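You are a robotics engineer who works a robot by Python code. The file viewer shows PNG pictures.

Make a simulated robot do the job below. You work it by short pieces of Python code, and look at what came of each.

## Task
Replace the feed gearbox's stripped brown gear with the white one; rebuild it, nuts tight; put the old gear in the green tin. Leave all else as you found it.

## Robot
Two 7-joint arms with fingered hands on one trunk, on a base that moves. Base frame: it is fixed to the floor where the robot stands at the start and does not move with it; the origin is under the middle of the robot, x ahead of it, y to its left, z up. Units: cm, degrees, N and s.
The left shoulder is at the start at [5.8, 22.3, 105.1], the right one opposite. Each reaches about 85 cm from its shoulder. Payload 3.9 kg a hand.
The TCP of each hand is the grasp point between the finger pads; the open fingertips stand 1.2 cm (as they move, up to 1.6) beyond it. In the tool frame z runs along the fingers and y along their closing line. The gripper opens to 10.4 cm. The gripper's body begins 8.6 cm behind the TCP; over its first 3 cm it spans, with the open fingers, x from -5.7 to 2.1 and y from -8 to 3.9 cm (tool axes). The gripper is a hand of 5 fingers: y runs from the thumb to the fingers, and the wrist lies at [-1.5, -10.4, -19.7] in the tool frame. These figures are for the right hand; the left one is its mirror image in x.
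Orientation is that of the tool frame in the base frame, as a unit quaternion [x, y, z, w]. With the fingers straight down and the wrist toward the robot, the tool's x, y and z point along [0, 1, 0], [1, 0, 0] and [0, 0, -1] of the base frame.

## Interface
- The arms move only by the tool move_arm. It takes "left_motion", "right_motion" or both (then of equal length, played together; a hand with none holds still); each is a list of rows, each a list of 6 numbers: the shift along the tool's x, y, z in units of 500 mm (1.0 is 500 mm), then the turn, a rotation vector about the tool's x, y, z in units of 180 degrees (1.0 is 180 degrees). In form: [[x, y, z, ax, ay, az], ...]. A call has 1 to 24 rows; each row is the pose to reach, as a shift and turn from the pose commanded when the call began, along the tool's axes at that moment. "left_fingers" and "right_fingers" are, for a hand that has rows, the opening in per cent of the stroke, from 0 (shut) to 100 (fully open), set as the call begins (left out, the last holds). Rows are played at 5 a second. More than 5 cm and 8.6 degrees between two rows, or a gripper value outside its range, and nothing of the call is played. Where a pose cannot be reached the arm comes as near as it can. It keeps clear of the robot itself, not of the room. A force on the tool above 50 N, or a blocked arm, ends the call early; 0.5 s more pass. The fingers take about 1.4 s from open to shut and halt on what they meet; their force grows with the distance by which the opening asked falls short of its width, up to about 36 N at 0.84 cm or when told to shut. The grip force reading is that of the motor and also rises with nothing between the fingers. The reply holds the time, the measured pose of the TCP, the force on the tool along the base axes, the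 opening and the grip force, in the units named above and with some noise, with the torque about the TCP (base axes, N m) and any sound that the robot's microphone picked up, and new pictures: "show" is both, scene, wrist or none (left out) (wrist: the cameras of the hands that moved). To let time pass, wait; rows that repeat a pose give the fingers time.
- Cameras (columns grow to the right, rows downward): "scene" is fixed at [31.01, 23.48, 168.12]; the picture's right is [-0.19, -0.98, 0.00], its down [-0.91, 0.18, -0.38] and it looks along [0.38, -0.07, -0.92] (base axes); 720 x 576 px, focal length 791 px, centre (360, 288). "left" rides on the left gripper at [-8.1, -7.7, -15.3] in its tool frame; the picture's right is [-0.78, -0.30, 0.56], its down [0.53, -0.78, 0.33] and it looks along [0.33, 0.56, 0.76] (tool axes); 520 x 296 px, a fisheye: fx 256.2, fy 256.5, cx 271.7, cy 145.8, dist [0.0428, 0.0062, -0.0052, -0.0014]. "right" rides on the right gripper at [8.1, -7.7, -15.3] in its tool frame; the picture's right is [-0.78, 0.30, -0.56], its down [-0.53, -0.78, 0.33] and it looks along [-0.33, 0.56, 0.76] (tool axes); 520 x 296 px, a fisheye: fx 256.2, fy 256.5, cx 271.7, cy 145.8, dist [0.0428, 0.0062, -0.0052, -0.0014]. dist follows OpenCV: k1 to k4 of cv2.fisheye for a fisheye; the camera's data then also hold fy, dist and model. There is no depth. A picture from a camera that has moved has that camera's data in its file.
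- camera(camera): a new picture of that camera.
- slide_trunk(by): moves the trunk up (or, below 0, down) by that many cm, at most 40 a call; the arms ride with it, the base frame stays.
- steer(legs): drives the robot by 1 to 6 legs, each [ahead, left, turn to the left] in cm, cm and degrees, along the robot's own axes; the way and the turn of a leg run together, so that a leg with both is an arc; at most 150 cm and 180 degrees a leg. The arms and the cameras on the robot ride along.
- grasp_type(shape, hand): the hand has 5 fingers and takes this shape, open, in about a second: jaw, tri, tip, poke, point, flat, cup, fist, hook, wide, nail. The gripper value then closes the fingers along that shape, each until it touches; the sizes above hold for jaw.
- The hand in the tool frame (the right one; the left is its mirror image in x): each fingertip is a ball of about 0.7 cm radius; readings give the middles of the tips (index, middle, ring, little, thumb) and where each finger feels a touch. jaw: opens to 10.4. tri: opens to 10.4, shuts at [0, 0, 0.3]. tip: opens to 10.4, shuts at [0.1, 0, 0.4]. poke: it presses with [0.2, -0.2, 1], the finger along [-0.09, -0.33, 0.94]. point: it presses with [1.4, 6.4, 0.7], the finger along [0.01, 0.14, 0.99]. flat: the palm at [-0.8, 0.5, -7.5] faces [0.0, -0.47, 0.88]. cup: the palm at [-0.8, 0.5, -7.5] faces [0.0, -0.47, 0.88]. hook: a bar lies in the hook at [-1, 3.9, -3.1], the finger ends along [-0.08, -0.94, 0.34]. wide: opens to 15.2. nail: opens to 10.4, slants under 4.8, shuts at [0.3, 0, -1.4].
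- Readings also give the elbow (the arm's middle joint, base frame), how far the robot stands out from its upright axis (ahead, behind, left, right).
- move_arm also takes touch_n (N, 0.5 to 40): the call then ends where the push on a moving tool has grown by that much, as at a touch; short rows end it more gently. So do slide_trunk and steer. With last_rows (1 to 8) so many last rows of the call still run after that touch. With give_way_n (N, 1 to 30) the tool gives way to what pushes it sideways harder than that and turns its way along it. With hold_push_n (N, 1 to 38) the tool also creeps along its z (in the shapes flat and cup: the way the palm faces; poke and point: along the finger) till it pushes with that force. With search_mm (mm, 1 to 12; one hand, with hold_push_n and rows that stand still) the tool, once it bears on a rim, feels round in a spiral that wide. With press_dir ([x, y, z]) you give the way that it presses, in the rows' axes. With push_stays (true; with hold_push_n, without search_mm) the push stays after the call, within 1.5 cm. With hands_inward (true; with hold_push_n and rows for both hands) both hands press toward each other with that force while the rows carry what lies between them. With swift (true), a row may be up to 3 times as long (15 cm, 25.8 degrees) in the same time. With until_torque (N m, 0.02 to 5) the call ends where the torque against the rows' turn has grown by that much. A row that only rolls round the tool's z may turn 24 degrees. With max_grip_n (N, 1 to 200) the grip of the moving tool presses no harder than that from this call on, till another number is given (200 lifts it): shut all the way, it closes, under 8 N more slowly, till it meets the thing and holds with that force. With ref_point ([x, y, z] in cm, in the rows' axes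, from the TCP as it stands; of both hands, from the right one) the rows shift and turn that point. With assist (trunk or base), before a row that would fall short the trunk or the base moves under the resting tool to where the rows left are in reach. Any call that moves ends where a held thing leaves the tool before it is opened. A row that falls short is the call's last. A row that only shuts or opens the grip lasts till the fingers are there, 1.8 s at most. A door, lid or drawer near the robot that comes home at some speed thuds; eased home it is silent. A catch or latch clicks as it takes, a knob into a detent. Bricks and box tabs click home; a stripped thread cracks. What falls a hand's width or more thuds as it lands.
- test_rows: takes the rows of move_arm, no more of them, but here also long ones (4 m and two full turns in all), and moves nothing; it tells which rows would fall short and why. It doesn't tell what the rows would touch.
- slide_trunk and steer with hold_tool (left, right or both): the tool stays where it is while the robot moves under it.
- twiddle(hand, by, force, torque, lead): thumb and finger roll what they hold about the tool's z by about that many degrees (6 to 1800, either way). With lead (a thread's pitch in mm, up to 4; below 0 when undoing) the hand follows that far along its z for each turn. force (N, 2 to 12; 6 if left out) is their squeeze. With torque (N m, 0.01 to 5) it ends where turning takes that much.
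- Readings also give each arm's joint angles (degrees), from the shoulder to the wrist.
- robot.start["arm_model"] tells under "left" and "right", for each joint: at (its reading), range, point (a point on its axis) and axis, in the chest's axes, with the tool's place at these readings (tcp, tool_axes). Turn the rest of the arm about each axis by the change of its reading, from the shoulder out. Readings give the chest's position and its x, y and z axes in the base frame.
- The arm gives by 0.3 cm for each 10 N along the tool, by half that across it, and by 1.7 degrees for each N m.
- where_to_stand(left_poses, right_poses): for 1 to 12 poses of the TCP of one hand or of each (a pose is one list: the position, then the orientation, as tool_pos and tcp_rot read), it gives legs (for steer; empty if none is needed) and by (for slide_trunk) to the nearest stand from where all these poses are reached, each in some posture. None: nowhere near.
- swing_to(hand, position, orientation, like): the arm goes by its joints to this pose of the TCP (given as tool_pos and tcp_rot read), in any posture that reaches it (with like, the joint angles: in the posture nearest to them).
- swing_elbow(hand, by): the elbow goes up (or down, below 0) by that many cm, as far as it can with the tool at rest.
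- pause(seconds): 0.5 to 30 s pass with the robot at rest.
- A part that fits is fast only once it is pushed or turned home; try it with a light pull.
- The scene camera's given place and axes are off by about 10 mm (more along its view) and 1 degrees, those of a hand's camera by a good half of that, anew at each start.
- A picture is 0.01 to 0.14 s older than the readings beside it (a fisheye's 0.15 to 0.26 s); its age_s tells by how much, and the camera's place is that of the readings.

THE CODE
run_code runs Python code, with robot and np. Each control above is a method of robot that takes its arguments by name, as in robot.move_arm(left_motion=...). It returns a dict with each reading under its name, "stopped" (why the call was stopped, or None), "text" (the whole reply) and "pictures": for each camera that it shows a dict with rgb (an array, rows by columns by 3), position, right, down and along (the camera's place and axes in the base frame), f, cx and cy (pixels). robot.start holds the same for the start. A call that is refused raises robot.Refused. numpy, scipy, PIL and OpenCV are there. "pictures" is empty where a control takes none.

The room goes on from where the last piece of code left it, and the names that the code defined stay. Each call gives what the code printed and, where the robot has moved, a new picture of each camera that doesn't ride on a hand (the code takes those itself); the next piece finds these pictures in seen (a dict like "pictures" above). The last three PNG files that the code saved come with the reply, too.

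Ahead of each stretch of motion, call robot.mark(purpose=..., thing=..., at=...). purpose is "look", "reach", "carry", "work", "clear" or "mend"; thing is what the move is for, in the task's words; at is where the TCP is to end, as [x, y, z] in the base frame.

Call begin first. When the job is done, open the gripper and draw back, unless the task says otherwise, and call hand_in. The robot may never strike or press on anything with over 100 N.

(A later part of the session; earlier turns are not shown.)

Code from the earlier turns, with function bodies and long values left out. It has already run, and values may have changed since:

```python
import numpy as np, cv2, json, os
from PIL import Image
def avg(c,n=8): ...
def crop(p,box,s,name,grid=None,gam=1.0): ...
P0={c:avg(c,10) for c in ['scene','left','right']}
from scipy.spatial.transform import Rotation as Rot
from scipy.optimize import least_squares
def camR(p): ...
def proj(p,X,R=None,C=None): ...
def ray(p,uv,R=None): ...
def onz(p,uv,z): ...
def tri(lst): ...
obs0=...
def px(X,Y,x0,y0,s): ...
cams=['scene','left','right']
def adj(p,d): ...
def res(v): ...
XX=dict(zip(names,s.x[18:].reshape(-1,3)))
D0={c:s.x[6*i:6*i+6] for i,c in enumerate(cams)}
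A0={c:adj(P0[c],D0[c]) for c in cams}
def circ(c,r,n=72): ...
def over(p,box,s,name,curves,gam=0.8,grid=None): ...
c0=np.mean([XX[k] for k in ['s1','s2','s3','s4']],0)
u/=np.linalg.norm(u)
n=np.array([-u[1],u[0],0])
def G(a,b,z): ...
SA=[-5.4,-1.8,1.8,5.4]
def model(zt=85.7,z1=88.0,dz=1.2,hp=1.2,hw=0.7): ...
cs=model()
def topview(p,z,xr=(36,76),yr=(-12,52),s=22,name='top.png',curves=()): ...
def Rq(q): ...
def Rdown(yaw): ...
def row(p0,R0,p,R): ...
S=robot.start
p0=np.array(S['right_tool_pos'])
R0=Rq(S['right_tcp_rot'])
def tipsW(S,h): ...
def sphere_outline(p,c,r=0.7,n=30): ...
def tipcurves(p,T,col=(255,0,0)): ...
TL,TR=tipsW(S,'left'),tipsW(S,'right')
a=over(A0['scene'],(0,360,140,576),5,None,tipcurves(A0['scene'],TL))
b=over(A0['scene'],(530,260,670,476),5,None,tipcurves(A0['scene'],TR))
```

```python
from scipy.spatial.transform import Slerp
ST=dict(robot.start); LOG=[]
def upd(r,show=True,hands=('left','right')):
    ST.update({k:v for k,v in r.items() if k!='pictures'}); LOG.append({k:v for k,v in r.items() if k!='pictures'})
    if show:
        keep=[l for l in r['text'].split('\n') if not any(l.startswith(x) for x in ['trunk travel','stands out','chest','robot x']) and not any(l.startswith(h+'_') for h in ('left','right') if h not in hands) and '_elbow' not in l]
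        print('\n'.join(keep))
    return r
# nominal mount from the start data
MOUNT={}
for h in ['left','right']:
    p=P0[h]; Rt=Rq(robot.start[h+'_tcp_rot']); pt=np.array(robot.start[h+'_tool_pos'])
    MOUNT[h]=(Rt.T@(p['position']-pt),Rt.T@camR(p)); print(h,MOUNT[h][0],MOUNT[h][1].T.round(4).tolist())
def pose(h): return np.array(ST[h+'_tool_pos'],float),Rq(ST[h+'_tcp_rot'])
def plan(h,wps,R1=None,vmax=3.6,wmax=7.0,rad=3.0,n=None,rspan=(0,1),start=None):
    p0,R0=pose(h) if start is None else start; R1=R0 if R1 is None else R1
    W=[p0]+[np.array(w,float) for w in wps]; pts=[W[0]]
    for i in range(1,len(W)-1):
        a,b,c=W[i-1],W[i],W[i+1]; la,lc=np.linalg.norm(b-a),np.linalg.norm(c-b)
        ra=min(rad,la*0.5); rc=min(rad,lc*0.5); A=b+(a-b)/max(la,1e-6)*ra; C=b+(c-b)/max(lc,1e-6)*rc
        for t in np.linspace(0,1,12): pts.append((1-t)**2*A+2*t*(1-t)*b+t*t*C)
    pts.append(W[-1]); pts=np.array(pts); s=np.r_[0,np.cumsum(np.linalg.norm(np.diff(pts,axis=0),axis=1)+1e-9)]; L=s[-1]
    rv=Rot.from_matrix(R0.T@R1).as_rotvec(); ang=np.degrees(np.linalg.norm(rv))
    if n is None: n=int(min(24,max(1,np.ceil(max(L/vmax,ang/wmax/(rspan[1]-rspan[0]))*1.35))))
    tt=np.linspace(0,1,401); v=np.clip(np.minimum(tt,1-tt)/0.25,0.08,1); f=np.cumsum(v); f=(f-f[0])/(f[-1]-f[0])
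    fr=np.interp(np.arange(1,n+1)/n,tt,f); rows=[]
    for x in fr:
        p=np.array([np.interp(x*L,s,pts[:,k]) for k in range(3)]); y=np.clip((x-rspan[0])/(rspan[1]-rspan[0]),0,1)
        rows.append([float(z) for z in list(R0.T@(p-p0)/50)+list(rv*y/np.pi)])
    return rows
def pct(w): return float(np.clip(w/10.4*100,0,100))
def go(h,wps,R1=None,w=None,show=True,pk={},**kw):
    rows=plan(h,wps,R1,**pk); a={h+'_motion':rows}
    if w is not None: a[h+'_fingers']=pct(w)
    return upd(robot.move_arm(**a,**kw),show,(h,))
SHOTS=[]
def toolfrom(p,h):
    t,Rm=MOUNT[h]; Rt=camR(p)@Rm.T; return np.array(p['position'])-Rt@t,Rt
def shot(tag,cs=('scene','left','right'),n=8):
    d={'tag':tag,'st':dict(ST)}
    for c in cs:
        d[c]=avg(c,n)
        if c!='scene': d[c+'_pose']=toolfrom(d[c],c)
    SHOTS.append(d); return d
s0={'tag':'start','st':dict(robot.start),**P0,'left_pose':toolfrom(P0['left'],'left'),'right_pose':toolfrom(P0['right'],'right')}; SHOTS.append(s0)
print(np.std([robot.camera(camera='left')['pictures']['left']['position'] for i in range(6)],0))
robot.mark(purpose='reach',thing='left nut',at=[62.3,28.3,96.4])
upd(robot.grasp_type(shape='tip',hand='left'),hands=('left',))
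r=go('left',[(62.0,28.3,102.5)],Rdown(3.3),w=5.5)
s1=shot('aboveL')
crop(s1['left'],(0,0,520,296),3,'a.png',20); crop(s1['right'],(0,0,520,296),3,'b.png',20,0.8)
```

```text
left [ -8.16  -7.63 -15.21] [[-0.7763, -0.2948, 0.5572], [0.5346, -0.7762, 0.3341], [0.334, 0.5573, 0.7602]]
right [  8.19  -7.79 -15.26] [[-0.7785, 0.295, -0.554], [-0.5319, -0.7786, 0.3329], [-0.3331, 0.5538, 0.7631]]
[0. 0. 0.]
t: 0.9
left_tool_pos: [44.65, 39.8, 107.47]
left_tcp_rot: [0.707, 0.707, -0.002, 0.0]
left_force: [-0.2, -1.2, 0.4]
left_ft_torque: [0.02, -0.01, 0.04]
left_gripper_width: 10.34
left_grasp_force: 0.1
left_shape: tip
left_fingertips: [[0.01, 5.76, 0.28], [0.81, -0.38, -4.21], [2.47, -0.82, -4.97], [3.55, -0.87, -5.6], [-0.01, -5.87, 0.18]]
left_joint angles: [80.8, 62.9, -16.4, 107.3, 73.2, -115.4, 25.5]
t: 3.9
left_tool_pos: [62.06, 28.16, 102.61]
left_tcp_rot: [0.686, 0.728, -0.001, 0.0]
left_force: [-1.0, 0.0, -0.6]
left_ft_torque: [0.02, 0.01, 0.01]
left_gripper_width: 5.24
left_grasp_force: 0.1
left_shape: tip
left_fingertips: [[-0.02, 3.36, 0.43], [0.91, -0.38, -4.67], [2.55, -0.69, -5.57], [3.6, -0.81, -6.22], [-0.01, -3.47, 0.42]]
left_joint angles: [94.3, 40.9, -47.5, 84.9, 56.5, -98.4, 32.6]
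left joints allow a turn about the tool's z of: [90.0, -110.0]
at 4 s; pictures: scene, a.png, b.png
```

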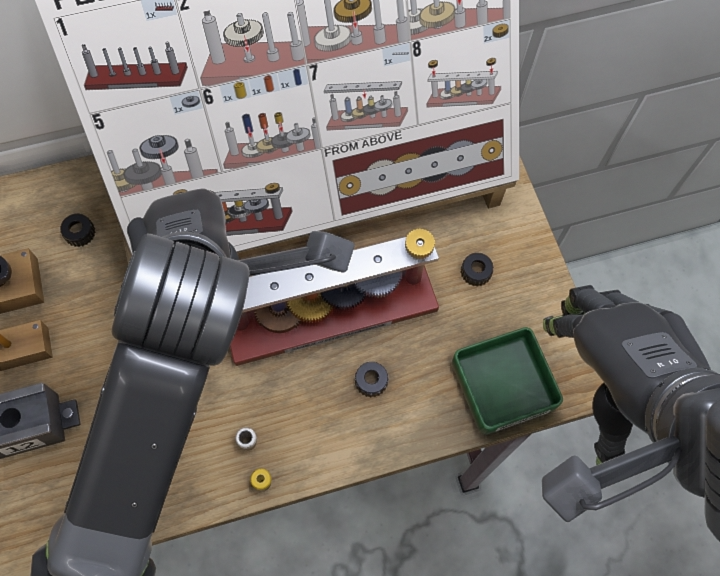

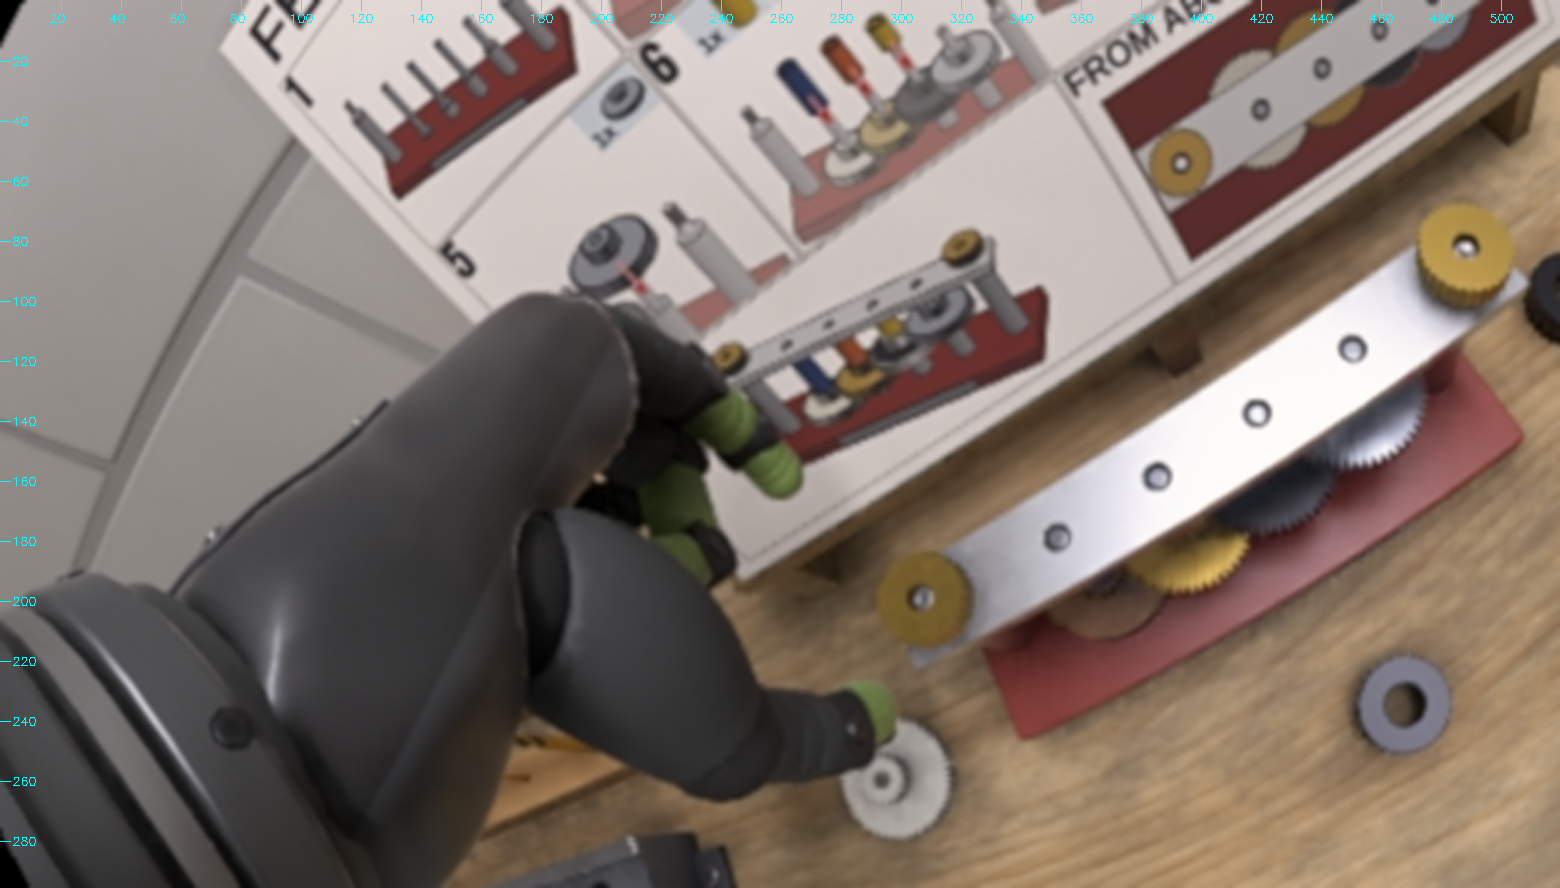

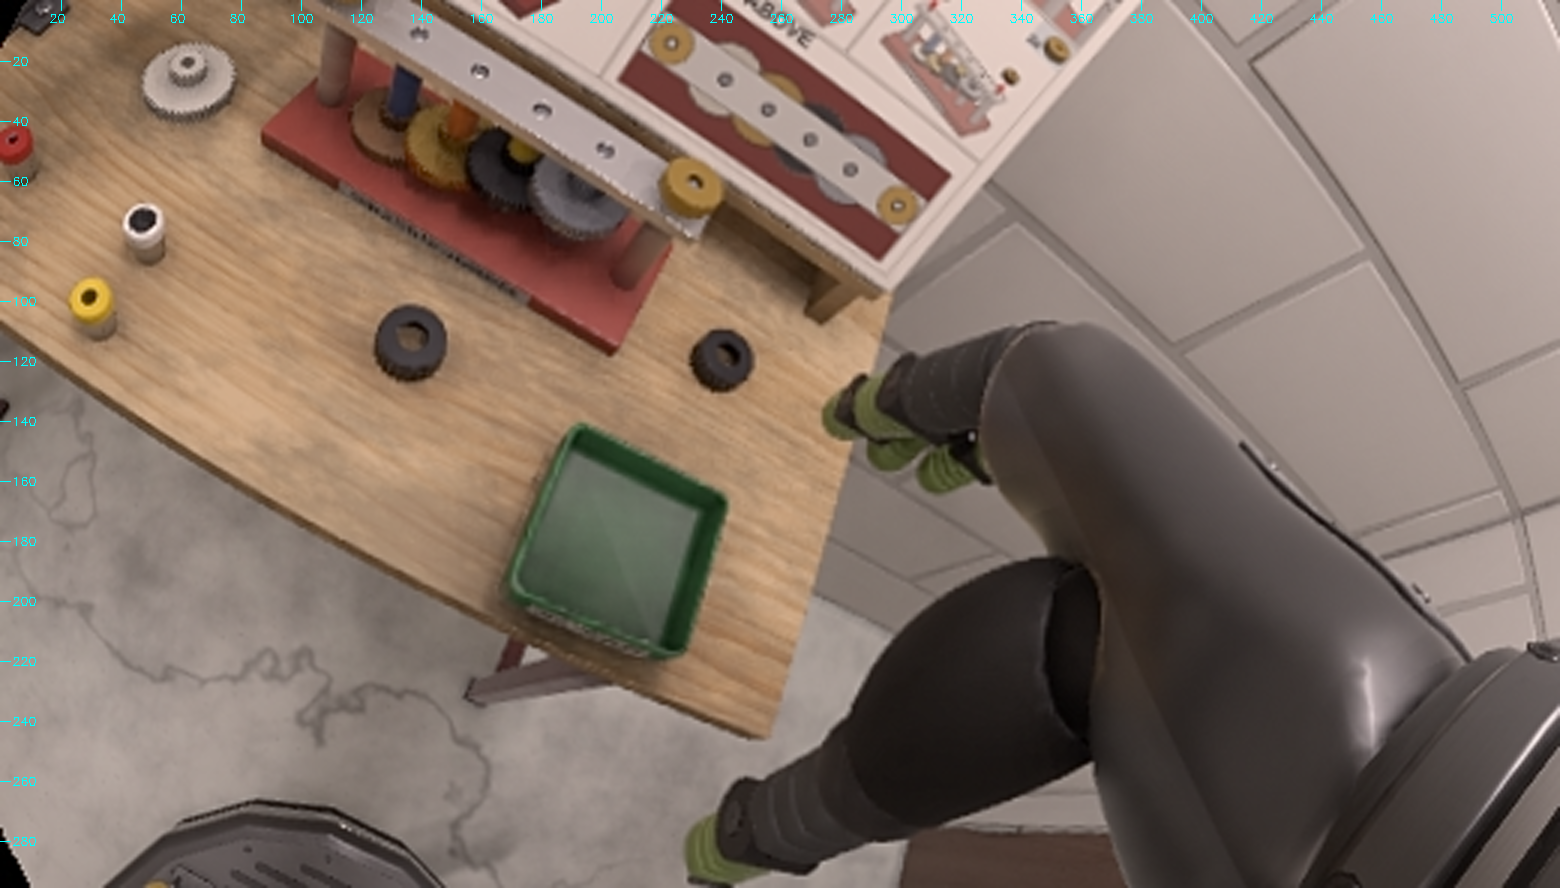

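```python
# symmetric nominal mount
M=np.diag([-1,1,1.]); tL=(MOUNT['left'][0]+M@MOUNT['right'][0])/2
RL=(MOUNT['left'][1]+M@MOUNT['right'][1]@M)/2; U_,_,V_=np.linalg.svd(RL); RL=U_@V_
MOUNT={'left':(tL,RL),'right':(M@tL,M@RL@M)}; print(tL,RL.T.round(4))
for s_ in SHOTS:
    for h in ['left','right']:
        s_[h+'_pose']=toolfrom(s_[h],h); p,R=s_[h+'_pose']
        print(s_['tag'],h,p-s_['st'][h+'_tool_pos'],np.degrees(Rot.from_matrix(R@Rq(s_['st'][h+'_tcp_rot']).T).as_rotvec()))
# sheet plane
Q=np.array([XX[k] for k in ['p1','p2','p3','p4','pnL','pnR','q1','q2','shBL','shBR']])
A=np.c_[np.ones(len(Q)),Q[:,1]-18,Q[:,2]-96]; SH=np.linalg.lstsq(A,Q[:,0],rcond=None)[0]; print(SH,A@SH-Q[:,0])
CAL={'D':{k:v.copy() for k,v in D0.items()},'SH':SH,'zt':85.7}
def hitplane(p,uv,kind,cal=None):
    cal=cal or CAL
    if kind=='table': return onz(p,uv,cal['zt'])
    a,b,c=cal['SH']; nn=np.array([1,-b,-c]); d0=a-18*b-96*c; d=ray(p,uv); C=np.array(p['position'])
    return C+d*((d0-nn@C)/(d@nn))[...,None]
def gray(p): return cv2.cvtColor(np.clip(p['rgb'],0,255).astype(np.float32),cv2.COLOR_RGB2GRAY)
mask={'sheet':np.zeros((576,720),np.uint8),'table':np.zeros((576,720),np.uint8)}
cv2.fillPoly(mask['sheet'],[np.array([[42,2],[517,2],[516,178],[143,272]])],1)
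cv2.fillPoly(mask['table'],[np.array([[2,178],[88,158],[135,300],[205,290],[228,372],[445,318],[440,230],[522,205],[560,285],[535,322],[447,348],[478,438],[110,548],[108,390],[58,370],[50,245],[2,245]])],1)
for c_,r_ in [((176,373),32),((371,379),23),((246,439),16),((155,467),16),((260,480),16),((477,268),22),((78,230),23)]: cv2.circle(mask['table'],c_,r_,0,-1)
def dense(p,h,step=12,half=9,srch=5,thr=0.85,cam=None):
    q=adj(p,CAL['D'][h]) if cam is None else cam; sc=adj(P0['scene'],CAL['D']['scene']); g=gray(p); gs=gray(P0['scene']); out=[]
    H,W=g.shape; VV,UU=np.mgrid[0:H,0:W]; uv=np.stack([UU,VV],-1).astype(float)
    for kind in ['sheet','table']:
        X=hitplane(q,uv,kind); su=proj(sc,X).astype(np.float32); front=((X-q['position'])*ray(q,uv)).sum(-1)>0
        w=cv2.remap(cv2.GaussianBlur(gs,(0,0),0.8),su[...,0],su[...,1],cv2.INTER_LINEAR); m=cv2.remap(mask[kind],su[...,0],su[...,1],cv2.INTER_NEAREST)*front
        hp=lambda a:cv2.GaussianBlur(a,(0,0),0.8)-cv2.GaussianBlur(a,(0,0),4)
        w=hp(np.log(w+10)); gg=hp(np.log(g+10))
        for y in range(half+srch,H-half-srch,step):
            for x in range(half+srch,W-half-srch,step):
                if not m[y-half:y+half+1,x-half:x+half+1].all(): continue
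                T=w[y-half:y+half+1,x-half:x+half+1]
                if T.std()<0.004: continue
                c=cv2.matchTemplate(gg[y-half-srch:y+half+srch+1,x-half-srch:x+half+srch+1],T,cv2.TM_CCOEFF_NORMED)
                j,i=np.unravel_index(c.argmax(),c.shape)
                if c[j,i]<thr or min(i,j)==0 or max(i,j)==2*srch: continue
                gx=(c[j,i+1]-c[j,i-1])/2; gy=(c[j+1,i]-c[j-1,i])/2
                Hs=-np.array([[c[j,i+1]+c[j,i-1]-2*c[j,i],(c[j+1,i+1]+c[j-1,i-1]-c[j+1,i-1]-c[j-1,i+1])/4],[0,c[j+1,i]+c[j-1,i]-2*c[j,i]]]); Hs[1,0]=Hs[0,1]
                ev,V=np.linalg.eigh(Hs)
                if ev[0]<0.01: continue
                d=np.linalg.solve(Hs,[gx,gy])
                if np.abs(d).max()>1.2: continue
                Wt=(V*np.sqrt(np.minimum(ev,0.15)/0.15))@V.T
                out.append((kind,su[y,x].astype(float),np.array([x+i-srch+d[0],y+j-srch+d[1]]),Wt))
    return out
s0['obs']=obs0
s1['obs']={'left':dict(nL=px(923,597,0,0,3),s1=px(1057,537,0,0,3),s2=px(1157,477,0,0,3),s3=px(1257,413,0,0,3),s4=px(1353,348,0,0,3),nR=px(1465,245,0,0,3),wg=px(882,780,0,0,3),t1=px(1405,703,0,0,3),pnL=px(1181,162,0,0,3),p1=px(1261,109,0,0,3),p2=px(1322,69,0,0,3),p3=px(1380,31,0,0,3),q1=px(729,357,0,0,3))}
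q=adj(s1['left'],CAL['D']['left'])
for k,v in s1['obs']['left'].items(): print(k,proj(q,XX[k])-v)
```

```text
[ -8.17  -7.71 -15.23] [[-0.78 -0.29  0.56]
 [ 0.53 -0.78  0.33]
 [ 0.33  0.56  0.76]]
start left [ 0.11  0.02 -0.  ] [ 0.08 -0.1  -0.06]
start right [-0.11  0.02  0.  ] [ 0.08  0.1  -0.06]
aboveL left [0.07 0.26 0.09] [ 0.15  0.02 -0.08]
aboveL right [-0.12  0.03  0.  ] [ 0.03  0.16 -0.06]
[71.18 -0.05  0.6 ] [-0.04 -0.01 -0.03 -0.05 -0.16  0.05  0.04  0.22 -0.13  0.12]
nL [-0.63 -2.23]
s1 [ 0.31 -2.72]
s2 [-0.08 -2.83]
s3 [-0.47 -2.62]
s4 [-0.75 -2.42]
nR [-0.12 -2.15]
wg [ 1.32 -2.94]
t1 [-0.52 -2.73]
pnL [-0.55 -1.32]
p1 [-0.71 -1.52]
p2 [-0.64 -2.09]
p3 [-1.03 -2.24]
q1 [ 0.64 -1.75]
at 4 s; pictures: none, as the robot has not moved
```

```python
print(robot.camera(camera='left')['text'], robot.camera(camera='left')['taken'] if not isinstance(robot.camera(camera='left')['taken'],dict) else list(robot.camera(camera='left')['taken']))
# fingertip observations: (shot, hand, finger index, pixel, sigma)
TIPOBS=[(0,'left',0,px(333,203,190,90,5),2.5),(0,'left',1,px(262,258,190,90,5),2.5),(0,'left',2,px(175,290,190,90,5),2.5),(0,'left',4,px(547,905,190,90,5),2.5),
(0,'right',0,px(361,242,210,90,5),2.5),(0,'right',1,px(433,296,210,90,5),2.5),(0,'right',2,px(518,335,210,90,5),2.5),(0,'right',4,px(146,968,210,90,5),2.5)]
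EXTRA=[]  # functions (X,cal)->residual list
def camof(si,c,cal,dp=None):
    s_=SHOTS[si]
    if c=='scene': return adj(P0['scene'],cal['D']['scene'])|{'rgb':s_[c]['rgb']}
    d=cal['D'][c]+(cal.get('dp',{}).get((si,c),np.zeros(6)) if dp is None else dp)
    return adj(s_[c],d)
def solve(verbose=True):
    global XX
    views=[(i,c) for i,s_ in enumerate(SHOTS) for c in ['left','right'] if c in s_.get('obs',{}) or c in s_.get('dense',{})]
    cnt={}
    for s_ in SHOTS:
        for c,o in s_.get('obs',{}).items():
            for k in o: cnt[k]=cnt.get(k,0)+1
    nm=[k for k in cnt if cnt[k]>1]
    for k in nm:
        if k not in XX: XX[k]=tri([(camof(i,c,CAL),o[k]) for i,s_ in enumerate(SHOTS) for c,o in s_.get('obs',{}).items() if k in o])[0]
    def unpack(v):
        cal={'D':{c:v[6*i:6*i+6] for i,c in enumerate(cams)},'SH':v[18:21],'zt':v[21],'dp':{w:v[22+6*i:28+6*i] for i,w in enumerate(views)}}
        return cal,dict(zip(nm,v[22+6*len(views):].reshape(-1,3)))
    pre={}
    for i,c in views:
        dn=SHOTS[i].get('dense',{}).get(c,[])
        for kind in ['sheet','table']:
            e=[d for d in dn if d[0]==kind]
            if e: pre[i,c,kind]=(np.array([d[1] for d in e]),np.array([d[2] for d in e]),np.array([d[3] for d in e]))
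    def res(v,rep=False):
        cal,X=unpack(v); r=[]; sc=adj(P0['scene'],cal['D']['scene']); cc={w:adj(SHOTS[w[0]][w[1]],cal['D'][w[1]]+cal['dp'][w]) for w in views}
        for i,s_ in enumerate(SHOTS):
            for c,o in s_.get('obs',{}).items():
                q=sc if c=='scene' else cc[i,c]; ks=[k for k in o if k in X]
                if not ks: continue
                e=proj(q,[X[k] for k in ks])-np.array([o[k] for k in ks]); r.append(e.ravel()/0.35)
                if rep: print(i,c,'rms %.2f'%np.sqrt((e**2).mean()),{k:np.round(x,1).tolist() for k,x in zip(ks,e) if np.abs(x).max()>0.6})
        for (i,c,kind),(su,uv,Wt) in pre.items():
            e=np.einsum('nij,nj->ni',Wt,proj(cc[i,c],hitplane(sc,su,kind,cal))-uv); r.append(e.ravel()/0.3)
            if rep: print(i,c,kind,len(e),'med %.2f'%np.median(np.abs(e)))
        for c in cams: r.append(cal['D'][c]/(np.array([.7,.7,1.2,.8,.8,.8]) if c=='scene' else np.array([.4,.4,.6,.45,.45,.45])))
        for w in views: r.append(cal['dp'][w]/np.array([.05,.05,.05,.06,.06,.06]))
        for si,h,f,uv,sg in TIPOBS:
            pt,Rt=SHOTS[si][h+'_pose']; T=pt+Rt@np.array(SHOTS[si]['st'][h+'_fingertips'][f]); e=proj(adj(SHOTS[si][h],cal['D'][h]),T)-uv; r.append(e/sg)
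            if rep: print('tip',si,h,f,e)
        for a,b in [('s1','s2'),('s2','s3'),('s3','s4'),('bFL','bFR'),('pFL','pFR'),('pFL','s1')]: r.append([(X[a][2]-X[b][2])/0.03])
        for f in EXTRA: r.append(np.atleast_1d(f(X,cal)))
        return np.concatenate(r)
    v0=np.r_[np.concatenate([CAL['D'][c] for c in cams]),CAL['SH'],CAL['zt'],np.concatenate([CAL.get('dp',{}).get(w,np.zeros(6)) for w in views]),np.concatenate([XX[k] for k in nm])]
    s=least_squares(res,v0,loss='soft_l1',max_nfev=40)
    cal,X=unpack(s.x); CAL.update(cal); XX.update(X)
    if verbose:
        res(s.x,True); print('D',CAL['D'],'zt',CAL['zt'],CAL['SH']); print('dp',CAL['dp'])
        cov=np.linalg.inv(s.jac.T@s.jac); sd=np.sqrt(np.diag(cov)); print('sdD',sd[:18]); i=22+6*len(views)+3*nm.index('s2'); print('sd s2',sd[i:i+3])
        for k in ['nL','s1','s2','s3','s4','nR','bFL','bFR','wg']: print(k,XX[k])
        print([round(float(np.linalg.norm((XX[a]-XX[b])[:2])),3) for a,b in [('nL','s1'),('s1','s2'),('s2','s3'),('s3','s4'),('s4','nR'),('bFL','bFR')]])
solve(False)
for i,c in [(0,'left'),(0,'right'),(1,'left')]:
    SHOTS[i].setdefault('dense',{})[c]=dense(SHOTS[i][c],c,cam=camof(i,c,CAL))
solve()
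q=camof(1,'left',CAL); pt,Rt=s1['left_pose']
over(q,(200,110,340,270),7,'a.png',tipcurves(q,pt+np.array(s1['st']['left_fingertips'])@Rt.T)+[circ(XX['nL'],1.5)],grid=10)
```

```text
taken 
0 scene rms 0.13 {}
0 left rms 0.18 {'bFL': [-0.7, -0.2]}
0 right rms 0.32 {'bFR': [0.8, 0.7], 't2': [0.7, 0.1], 'shBR': [1.4, 0.3]}
1 left rms 0.15 {}
0 left table 21 med 0.11
0 right table 11 med 0.12
1 left sheet 43 med 0.30
tip 0 left 0 [ 0.37 -0.17]
tip 0 left 1 [-1.13 -0.86]
tip 0 left 2 [0.33 0.59]
tip 0 left 4 [-3.5  -2.23]
tip 0 right 0 [-0.13  1.42]
tip 0 right 1 [-0.36  0.63]
tip 0 right 2 [0.58 1.6 ]
tip 0 right 4 [ 0.98 -0.84]
D {'scene': array([ 0.46, -1.  ,  0.25, -0.43,  1.37,  1.3 ]), 'left': array([-0.01, -0.03, -0.1 , -0.3 ,  0.37, -0.19]), 'right': array([ 0.38, -0.63,  0.22,  0.29,  0.08,  0.21])} zt 86.21783444436976 [70.53 -0.09  0.85]
dp {(0, 'left'): array([-0.01,  0.01,  0.  , -0.02, -0.01,  0.01]), (0, 'right'): array([-0.  , -0.02, -0.  ,  0.01, -0.  ,  0.  ]), (1, 'left'): array([ 0.02, -0.  , -0.01,  0.01,  0.02, -0.02])}
sdD [0.32 0.38 0.23 0.28 0.23 0.18 0.13 0.12 0.18 0.21 0.21 0.18 0.12 0.17 0.19 0.3  0.21 0.19]
sd s2 [0.16 0.11 0.21]
nL [62.43 27.94 96.79]
s1 [62.69 23.59 95.37]
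s2 [62.89 20.02 95.37]
s3 [63.1  16.44 95.37]
s4 [63.31 12.85 95.37]
nR [63.57  8.51 96.86]
bFL [58.21 29.34 87.61]
bFR [59.62  6.68 87.61]
wg [58.65 35.55 88.29]
[4.359, 3.576, 3.587, 3.596, 4.347, 22.704]
at 4 s; pictures: a.png
```

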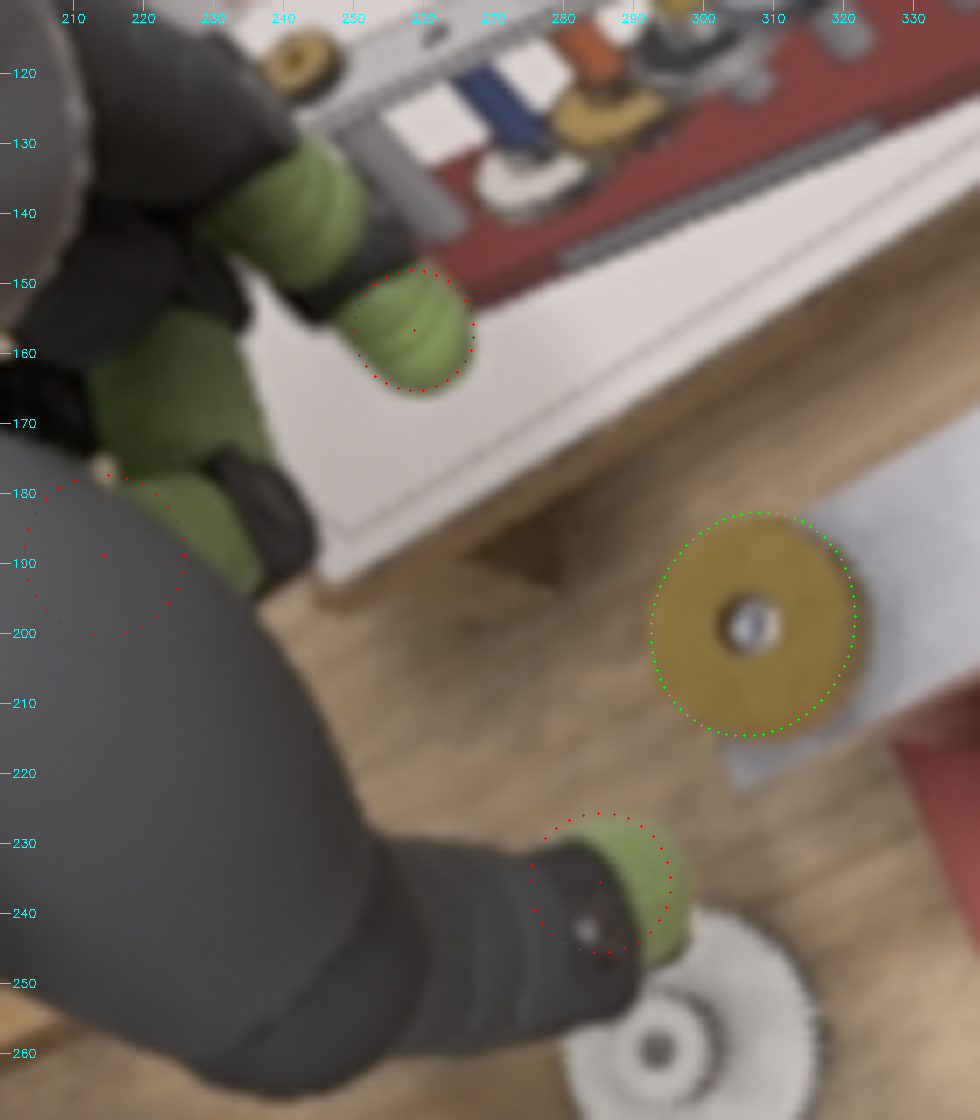

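```python
def ex_sheet(X,cal):
    a,b,c=cal['SH']; return [(X[k][0]-(a+b*(X[k][1]-18)+c*(X[k][2]-96)))/0.08 for k in ['p1','p2','p3','p4','pnL','pnR','q1','q2']]
def ex_tab(X,cal): return [(X['bFL'][2]-1.2-cal['zt'])/0.3]
EXTRA[:]=[ex_sheet,ex_tab]
obs0['right'].pop('shBR',None)
for s_ in SHOTS: s_['dense']={}
TIPOBS[:]=[t if t[2]!=4 else (t[0],t[1],t[2],t[3],5.0) for t in TIPOBS]+[(1,'left',0,px(413,332,200,110,7),1.0)]
solve(False)
for it in range(2):
    for i,c in [(0,'left'),(0,'right'),(1,'left')]:
        SHOTS[i].setdefault('dense',{})[c]=dense(SHOTS[i][c],c,cam=camof(i,c,CAL),step=9,thr=0.8)
    solve(it==1)
```

```text
0 scene rms 0.13 {}
0 left rms 0.20 {'bFL': [-0.7, -0.1]}
0 right rms 0.29 {'bFR': [1.0, 0.7], 't2': [1.1, 0.1]}
1 left rms 0.21 {'nL': [-0.8, 0.0]}
0 left sheet 31 med 0.04
0 left table 119 med 0.03
0 right sheet 68 med 0.07
0 right table 88 med 0.04
1 left sheet 359 med 0.04
1 left table 77 med 0.04
tip 0 left 0 [-0.23 -0.37]
tip 0 left 1 [-1.72 -1.03]
tip 0 left 2 [-0.25  0.43]
tip 0 left 4 [-4.   -2.58]
tip 0 right 0 [-0.61  1.55]
tip 0 right 1 [-0.86  0.69]
tip 0 right 2 [0.05 1.63]
tip 0 right 4 [ 0.35 -1.15]
tip 1 left 0 [-0.02 -0.51]
D {'scene': array([ 0.11, -0.69,  0.13, -0.24,  1.67,  1.39]), 'left': array([-0.01,  0.01, -0.1 , -0.23,  0.5 , -0.17]), 'right': array([ 0.45, -0.77,  0.16, -0.06, -0.01,  0.16])} zt 86.25519498320783 [70.82 -0.06  0.58]
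dp {(0, 'left'): array([-0.02,  0.01,  0.  , -0.02, -0.04,  0.05]), (0, 'right'): array([ 0.01, -0.02, -0.  ,  0.01,  0.  ,  0.  ]), (1, 'left'): array([ 0.04,  0.01, -0.  ,  0.  ,  0.07, -0.05])}
sdD [0.16 0.19 0.21 0.15 0.11 0.16 0.08 0.08 0.18 0.14 0.11 0.16 0.12 0.12 0.17 0.17 0.13 0.15]
sd s2 [0.15 0.09 0.2 ]
nL [62.37 27.9  96.78]
s1 [62.61 23.53 95.38]
s2 [62.81 19.96 95.38]
s3 [63.02 16.38 95.38]
s4 [63.22 12.79 95.38]
nR [63.48  8.45 96.88]
bFL [58.18 29.29 87.58]
bFR [59.55  6.59 87.59]
wg [58.61 35.48 88.27]
[4.377, 3.573, 3.585, 3.597, 4.345, 22.741]
at 4 s; pictures: none, as the robot has not moved
```

```python
def campose(h): return toolfrom(robot.camera(camera=h)['pictures'][h],h)
def pose(h): return campose(h)
def yawtilt(R): 
    e=np.degrees(Rot.from_matrix(R@Rdown(0).T).as_rotvec()); return e
def rep(h):
    p,R=campose(h); print(h,'cam-pose',p,yawtilt(R),'reading',ST[h+'_tool_pos'])
def look(h,tag,curves=(),box=(190,110,370,270),s=6,name='a.png',cs=None,gam=0.8):
    d=shot(tag,cs or (h,)); q=camof(len(SHOTS)-1,h,CAL); pt,Rt=d[h+'_pose']
    T=pt+np.array(d['st'][h+'_fingertips'])@Rt.T
    over(q,box,s,name,tipcurves(q,T[[0,1,4]])+list(curves),gam=gam,grid=10); return d,q,T
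r=go('left',[(62.40,27.9,96.8)],Rdown(3.3),pk=dict(vmax=1.6))
rep('left')
d,q,T=look('left','atL',[circ([62.36,27.9,96.85],1.5),(circ([62.36,27.9,95.85],1.5),(255,0,255))],cs=('scene','left','right'))
print(T)
crop(d['left'],(0,0,520,296),3,'b.png',20)
```

```text
t: 5.4
left_tool_pos: [62.25, 27.71, 96.63]
left_tcp_rot: [0.686, 0.728, -0.001, 0.001]
left_force: [-0.3, 0.7, 0.6]
left_ft_torque: [-0.01, 0.01, 0.04]
left_gripper_width: 5.24
left_grasp_force: 0.0
left_shape: tip
left_fingertips: [[-0.02, 3.36, 0.43], [0.91, -0.38, -4.67], [2.55, -0.69, -5.57], [3.6, -0.81, -6.22], [-0.01, -3.47, 0.42]]
left_joint angles: [86.4, 42.9, -48.0, 89.7, 54.0, -93.2, 35.4]
left joints allow a turn about the tool's z of: [100.0, -120.0]
left cam-pose [62.28 27.81 96.8 ] [0.08 0.02 3.3 ] reading [62.25, 27.71, 96.63]
[[ 65.64  27.98  96.37]
 [ 61.85  28.69 101.48]
 [ 61.45  30.3  102.38]
 [ 61.27  31.34 103.03]
 [ 58.82  27.6   96.39]]
at 5 s; pictures: scene, a.png, b.png
```

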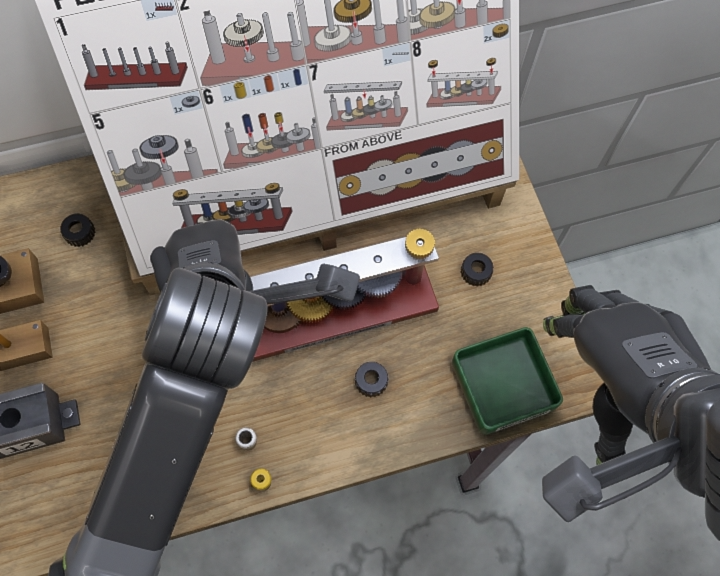

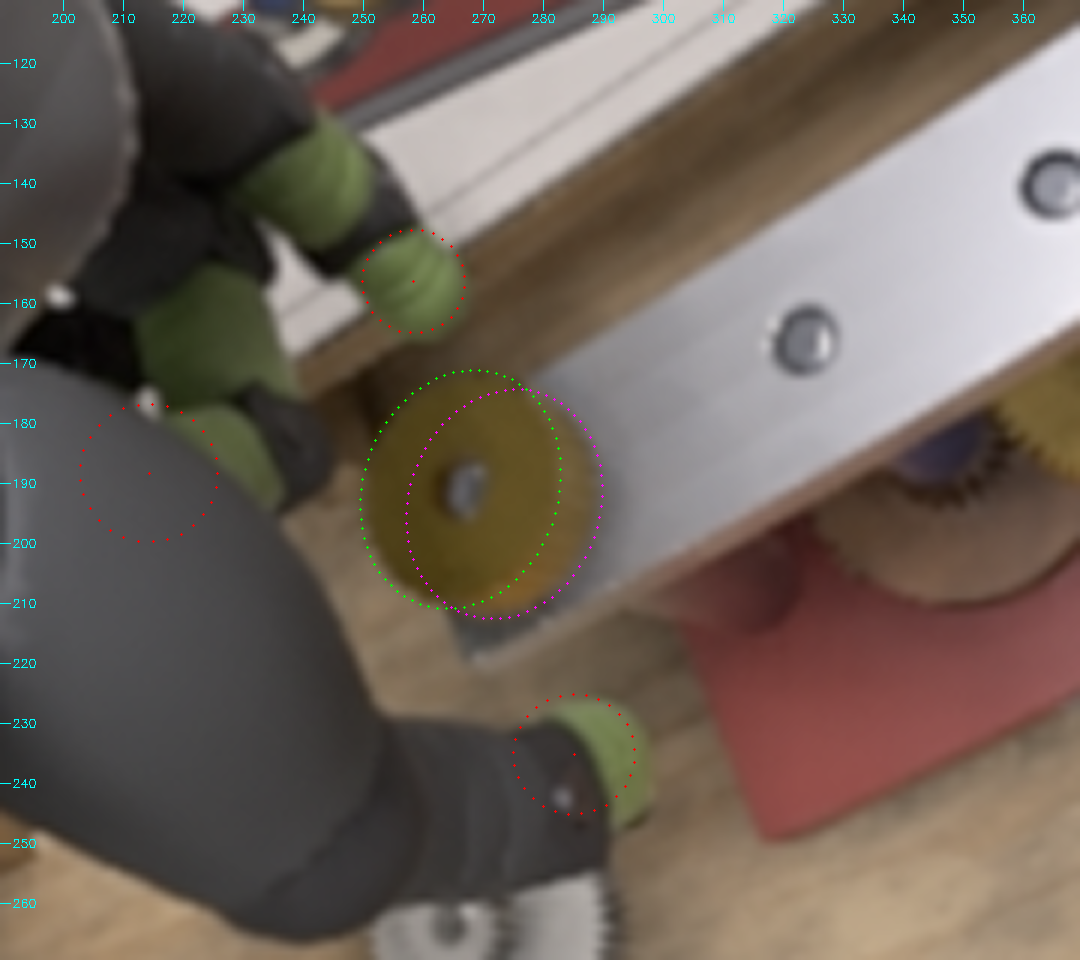

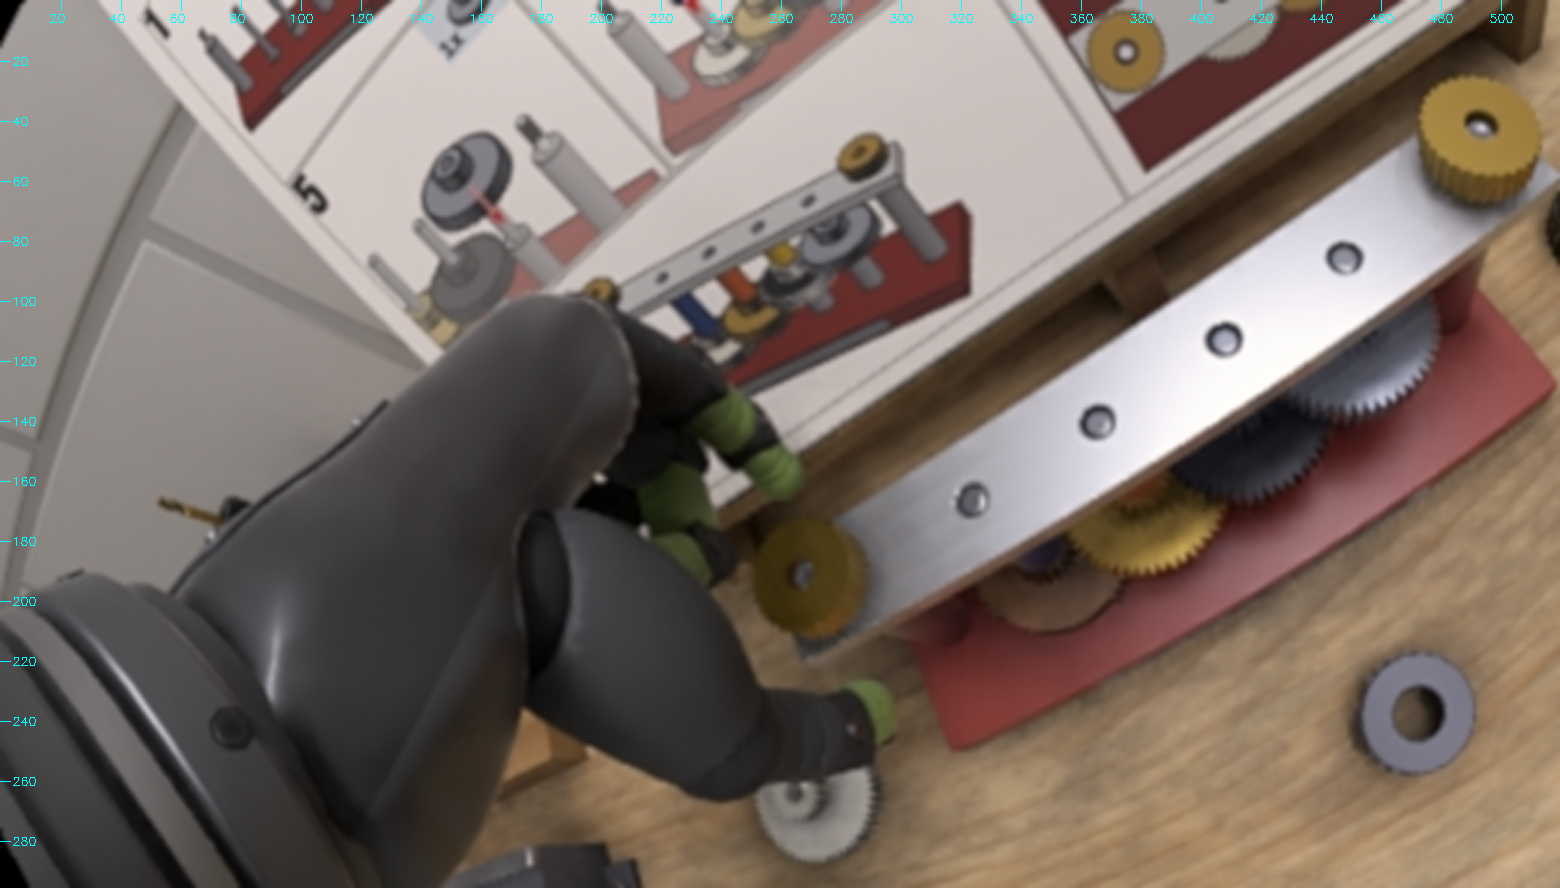

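```python
s2=SHOTS[-1]
s2['obs']={'left':dict(s1=px(972,500,0,0,3),s2=px(1098,422,0,0,3),s3=px(1224,340,0,0,3),s4=px(1345,258,0,0,3),nR=px(1480,124,0,0,3),pnL=px(1126,52,0,0,3),t1=px(1418,713,0,0,3),wg=px(796,797,0,0,3),pFL=px(476,664,190,110,6),bFL=px(772,842,190,110,6))}
s1['obs']['left'].pop('nL')
s2['dense']={'left':dense(s2['left'],'left',cam=camof(2,'left',CAL),step=9,thr=0.8)}
solve()
def localize(si,h,verbose=True):
    s_=SHOTS[si]; dn=dense(s_[h],h,cam=camof(si,h,CAL),step=9,thr=0.8); sc=adj(P0['scene'],CAL['D']['scene'])
    X=np.array([hitplane(sc,d[1],d[0]) for d in dn]); uv=np.array([d[2] for d in dn]); Wt=np.array([d[3] for d in dn])
    f=lambda v:np.r_[(np.einsum('nij,nj->ni',Wt,proj(adj(s_[h],CAL['D'][h]+v),X)-uv)/0.15).ravel(),v/np.array([.1,.1,.1,.15,.15,.15])]
    o=least_squares(f,np.zeros(6),loss='cauchy'); 
    if verbose: print('loc',si,h,len(dn),o.x.round(3),'med',np.median(np.abs(o.fun))*0.15)
    return o.x
for i in range(3): localize(i,'left')
```

```text
0 scene rms 0.19 {'bFL': [0.6, 0.1], 'pFL': [0.8, -0.4]}
0 left rms 0.15 {}
0 right rms 0.30 {'bFR': [1.1, 0.7], 't2': [1.1, 0.1]}
1 left rms 0.17 {}
2 left rms 0.37 {'wg': [-0.6, -1.1], 'pFL': [-0.8, 0.5]}
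0 left sheet 31 med 0.05
0 left table 119 med 0.03
0 right sheet 68 med 0.07
0 right table 88 med 0.05
1 left sheet 359 med 0.04
1 left table 77 med 0.03
2 left sheet 265 med 0.07
2 left table 76 med 0.08
tip 0 left 0 [-0.2  -0.33]
tip 0 left 1 [-1.7  -0.99]
tip 0 left 2 [-0.24  0.48]
tip 0 left 4 [-3.81 -2.46]
tip 0 right 0 [-0.55  1.21]
tip 0 right 1 [-0.75  0.38]
tip 0 right 2 [0.2  1.35]
tip 0 right 4 [ 0.24 -1.11]
tip 1 left 0 [ 0.03 -0.45]
D {'scene': array([ 0.14, -0.78,  0.07, -0.3 ,  1.64,  1.39]), 'left': array([-0.02, -0.01, -0.09, -0.27,  0.53, -0.13]), 'right': array([ 0.46, -0.74,  0.22, -0.05, -0.05,  0.18])} zt 86.14854107955213 [70.94 -0.06  0.58]
dp {(0, 'left'): array([-0.01,  0.02,  0.  , -0.03, -0.07,  0.05]), (0, 'right'): array([ 0.01, -0.02,  0.  ,  0.01,  0.  ,  0.  ]), (1, 'left'): array([ 0.07, -0.01,  0.03,  0.  ,  0.02, -0.06]), (2, 'left'): array([-0.02,  0.01, -0.04,  0.01,  0.05,  0.  ])}
sdD [0.15 0.18 0.2  0.13 0.1  0.15 0.07 0.08 0.18 0.13 0.1  0.14 0.11 0.11 0.17 0.16 0.12 0.15]
sd s2 [0.14 0.09 0.18]
nL [62.35 27.94 96.87]
s1 [62.68 23.55 95.25]
s2 [62.87 19.96 95.25]
s3 [63.07 16.38 95.26]
s4 [63.27 12.78 95.26]
nR [63.53  8.43 96.77]
bFL [58.2  29.28 87.47]
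bFR [59.6   6.56 87.47]
wg [58.63 35.51 88.18]
[4.403, 3.593, 3.587, 3.607, 4.355, 22.76]
loc 0 left 150 [-0.01  0.01 -0.01 -0.05 -0.08  0.05] med 0.028681716929463252
loc 1 left 436 [ 0.07 -0.01  0.04  0.    0.03 -0.05] med 0.04216896664980642
loc 2 left 345 [-0.01  0.01 -0.04  0.01  0.04 -0.  ] med 0.05250932851433629
at 5 s; pictures: none, as the robot has not moved
```

```python
def frame():
    global c0,u,n
    c0=np.mean([XX[k] for k in ['s1','s2','s3','s4']],0); u=XX['s4']-XX['s1']; u[2]=0; u/=np.linalg.norm(u); n=np.array([-u[1],u[0],0])
frame(); print(c0,u,G(-9.75,0,96.8))
t=G(-9.75,0.05,96.75)
r=go('left',[t],w=3.6,pk=dict(n=2),show=False)
robot.mark(purpose='work',thing='left nut',at=[float(x) for x in t])
r=upd(robot.twiddle(hand='left',by=-360,force=8,lead=-1.5),hands=('left',))
rep('left')
d,q,T=look('left','tw1',[circ(G(-9.75,0,96.8),1.5),(circ(G(-9.75,0,95.8),1.5),(255,0,255))]+[circ(XX[k],0.42,20) for k in ['s1','s2']],cs=('scene','left','right'))
```

```text
[62.98 18.17 95.26] [ 0.05 -1.    0.  ] [62.44 27.9  96.8 ]
t: 26.0
left_tool_pos: [62.61, 27.94, 96.51]
left_tcp_rot: [-0.313, 0.95, -0.003, 0.008]
left_force: [2.3, -0.3, 0.5]
left_ft_torque: [0.03, 0.0, -0.03]
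left_gripper_width: 2.38
left_grasp_force: 8.5
left_shape: tip
left_fingertips: [[-0.14, 1.89, 0.4], [0.77, -0.28, -5.92], [2.57, -0.57, -6.46], [3.74, -0.49, -7.07], [-0.01, -1.96, 0.29]]
left_touch: [[0.08, 1.5, 0.36], -, -, -, [-0.07, -1.45, 0.33]]
left_joint angles: [120.4, 3.5, -145.8, 25.5, 120.1, -114.8, 131.7]
fingers rolled: -101.0
strokes: 5
stopped: the arm has no room for the strokes
left cam-pose [62.52 27.85 96.56] [ -1.15  -0.42 126.51] reading [62.61, 27.94, 96.51]
at 26 s; pictures: scene, a.png
```

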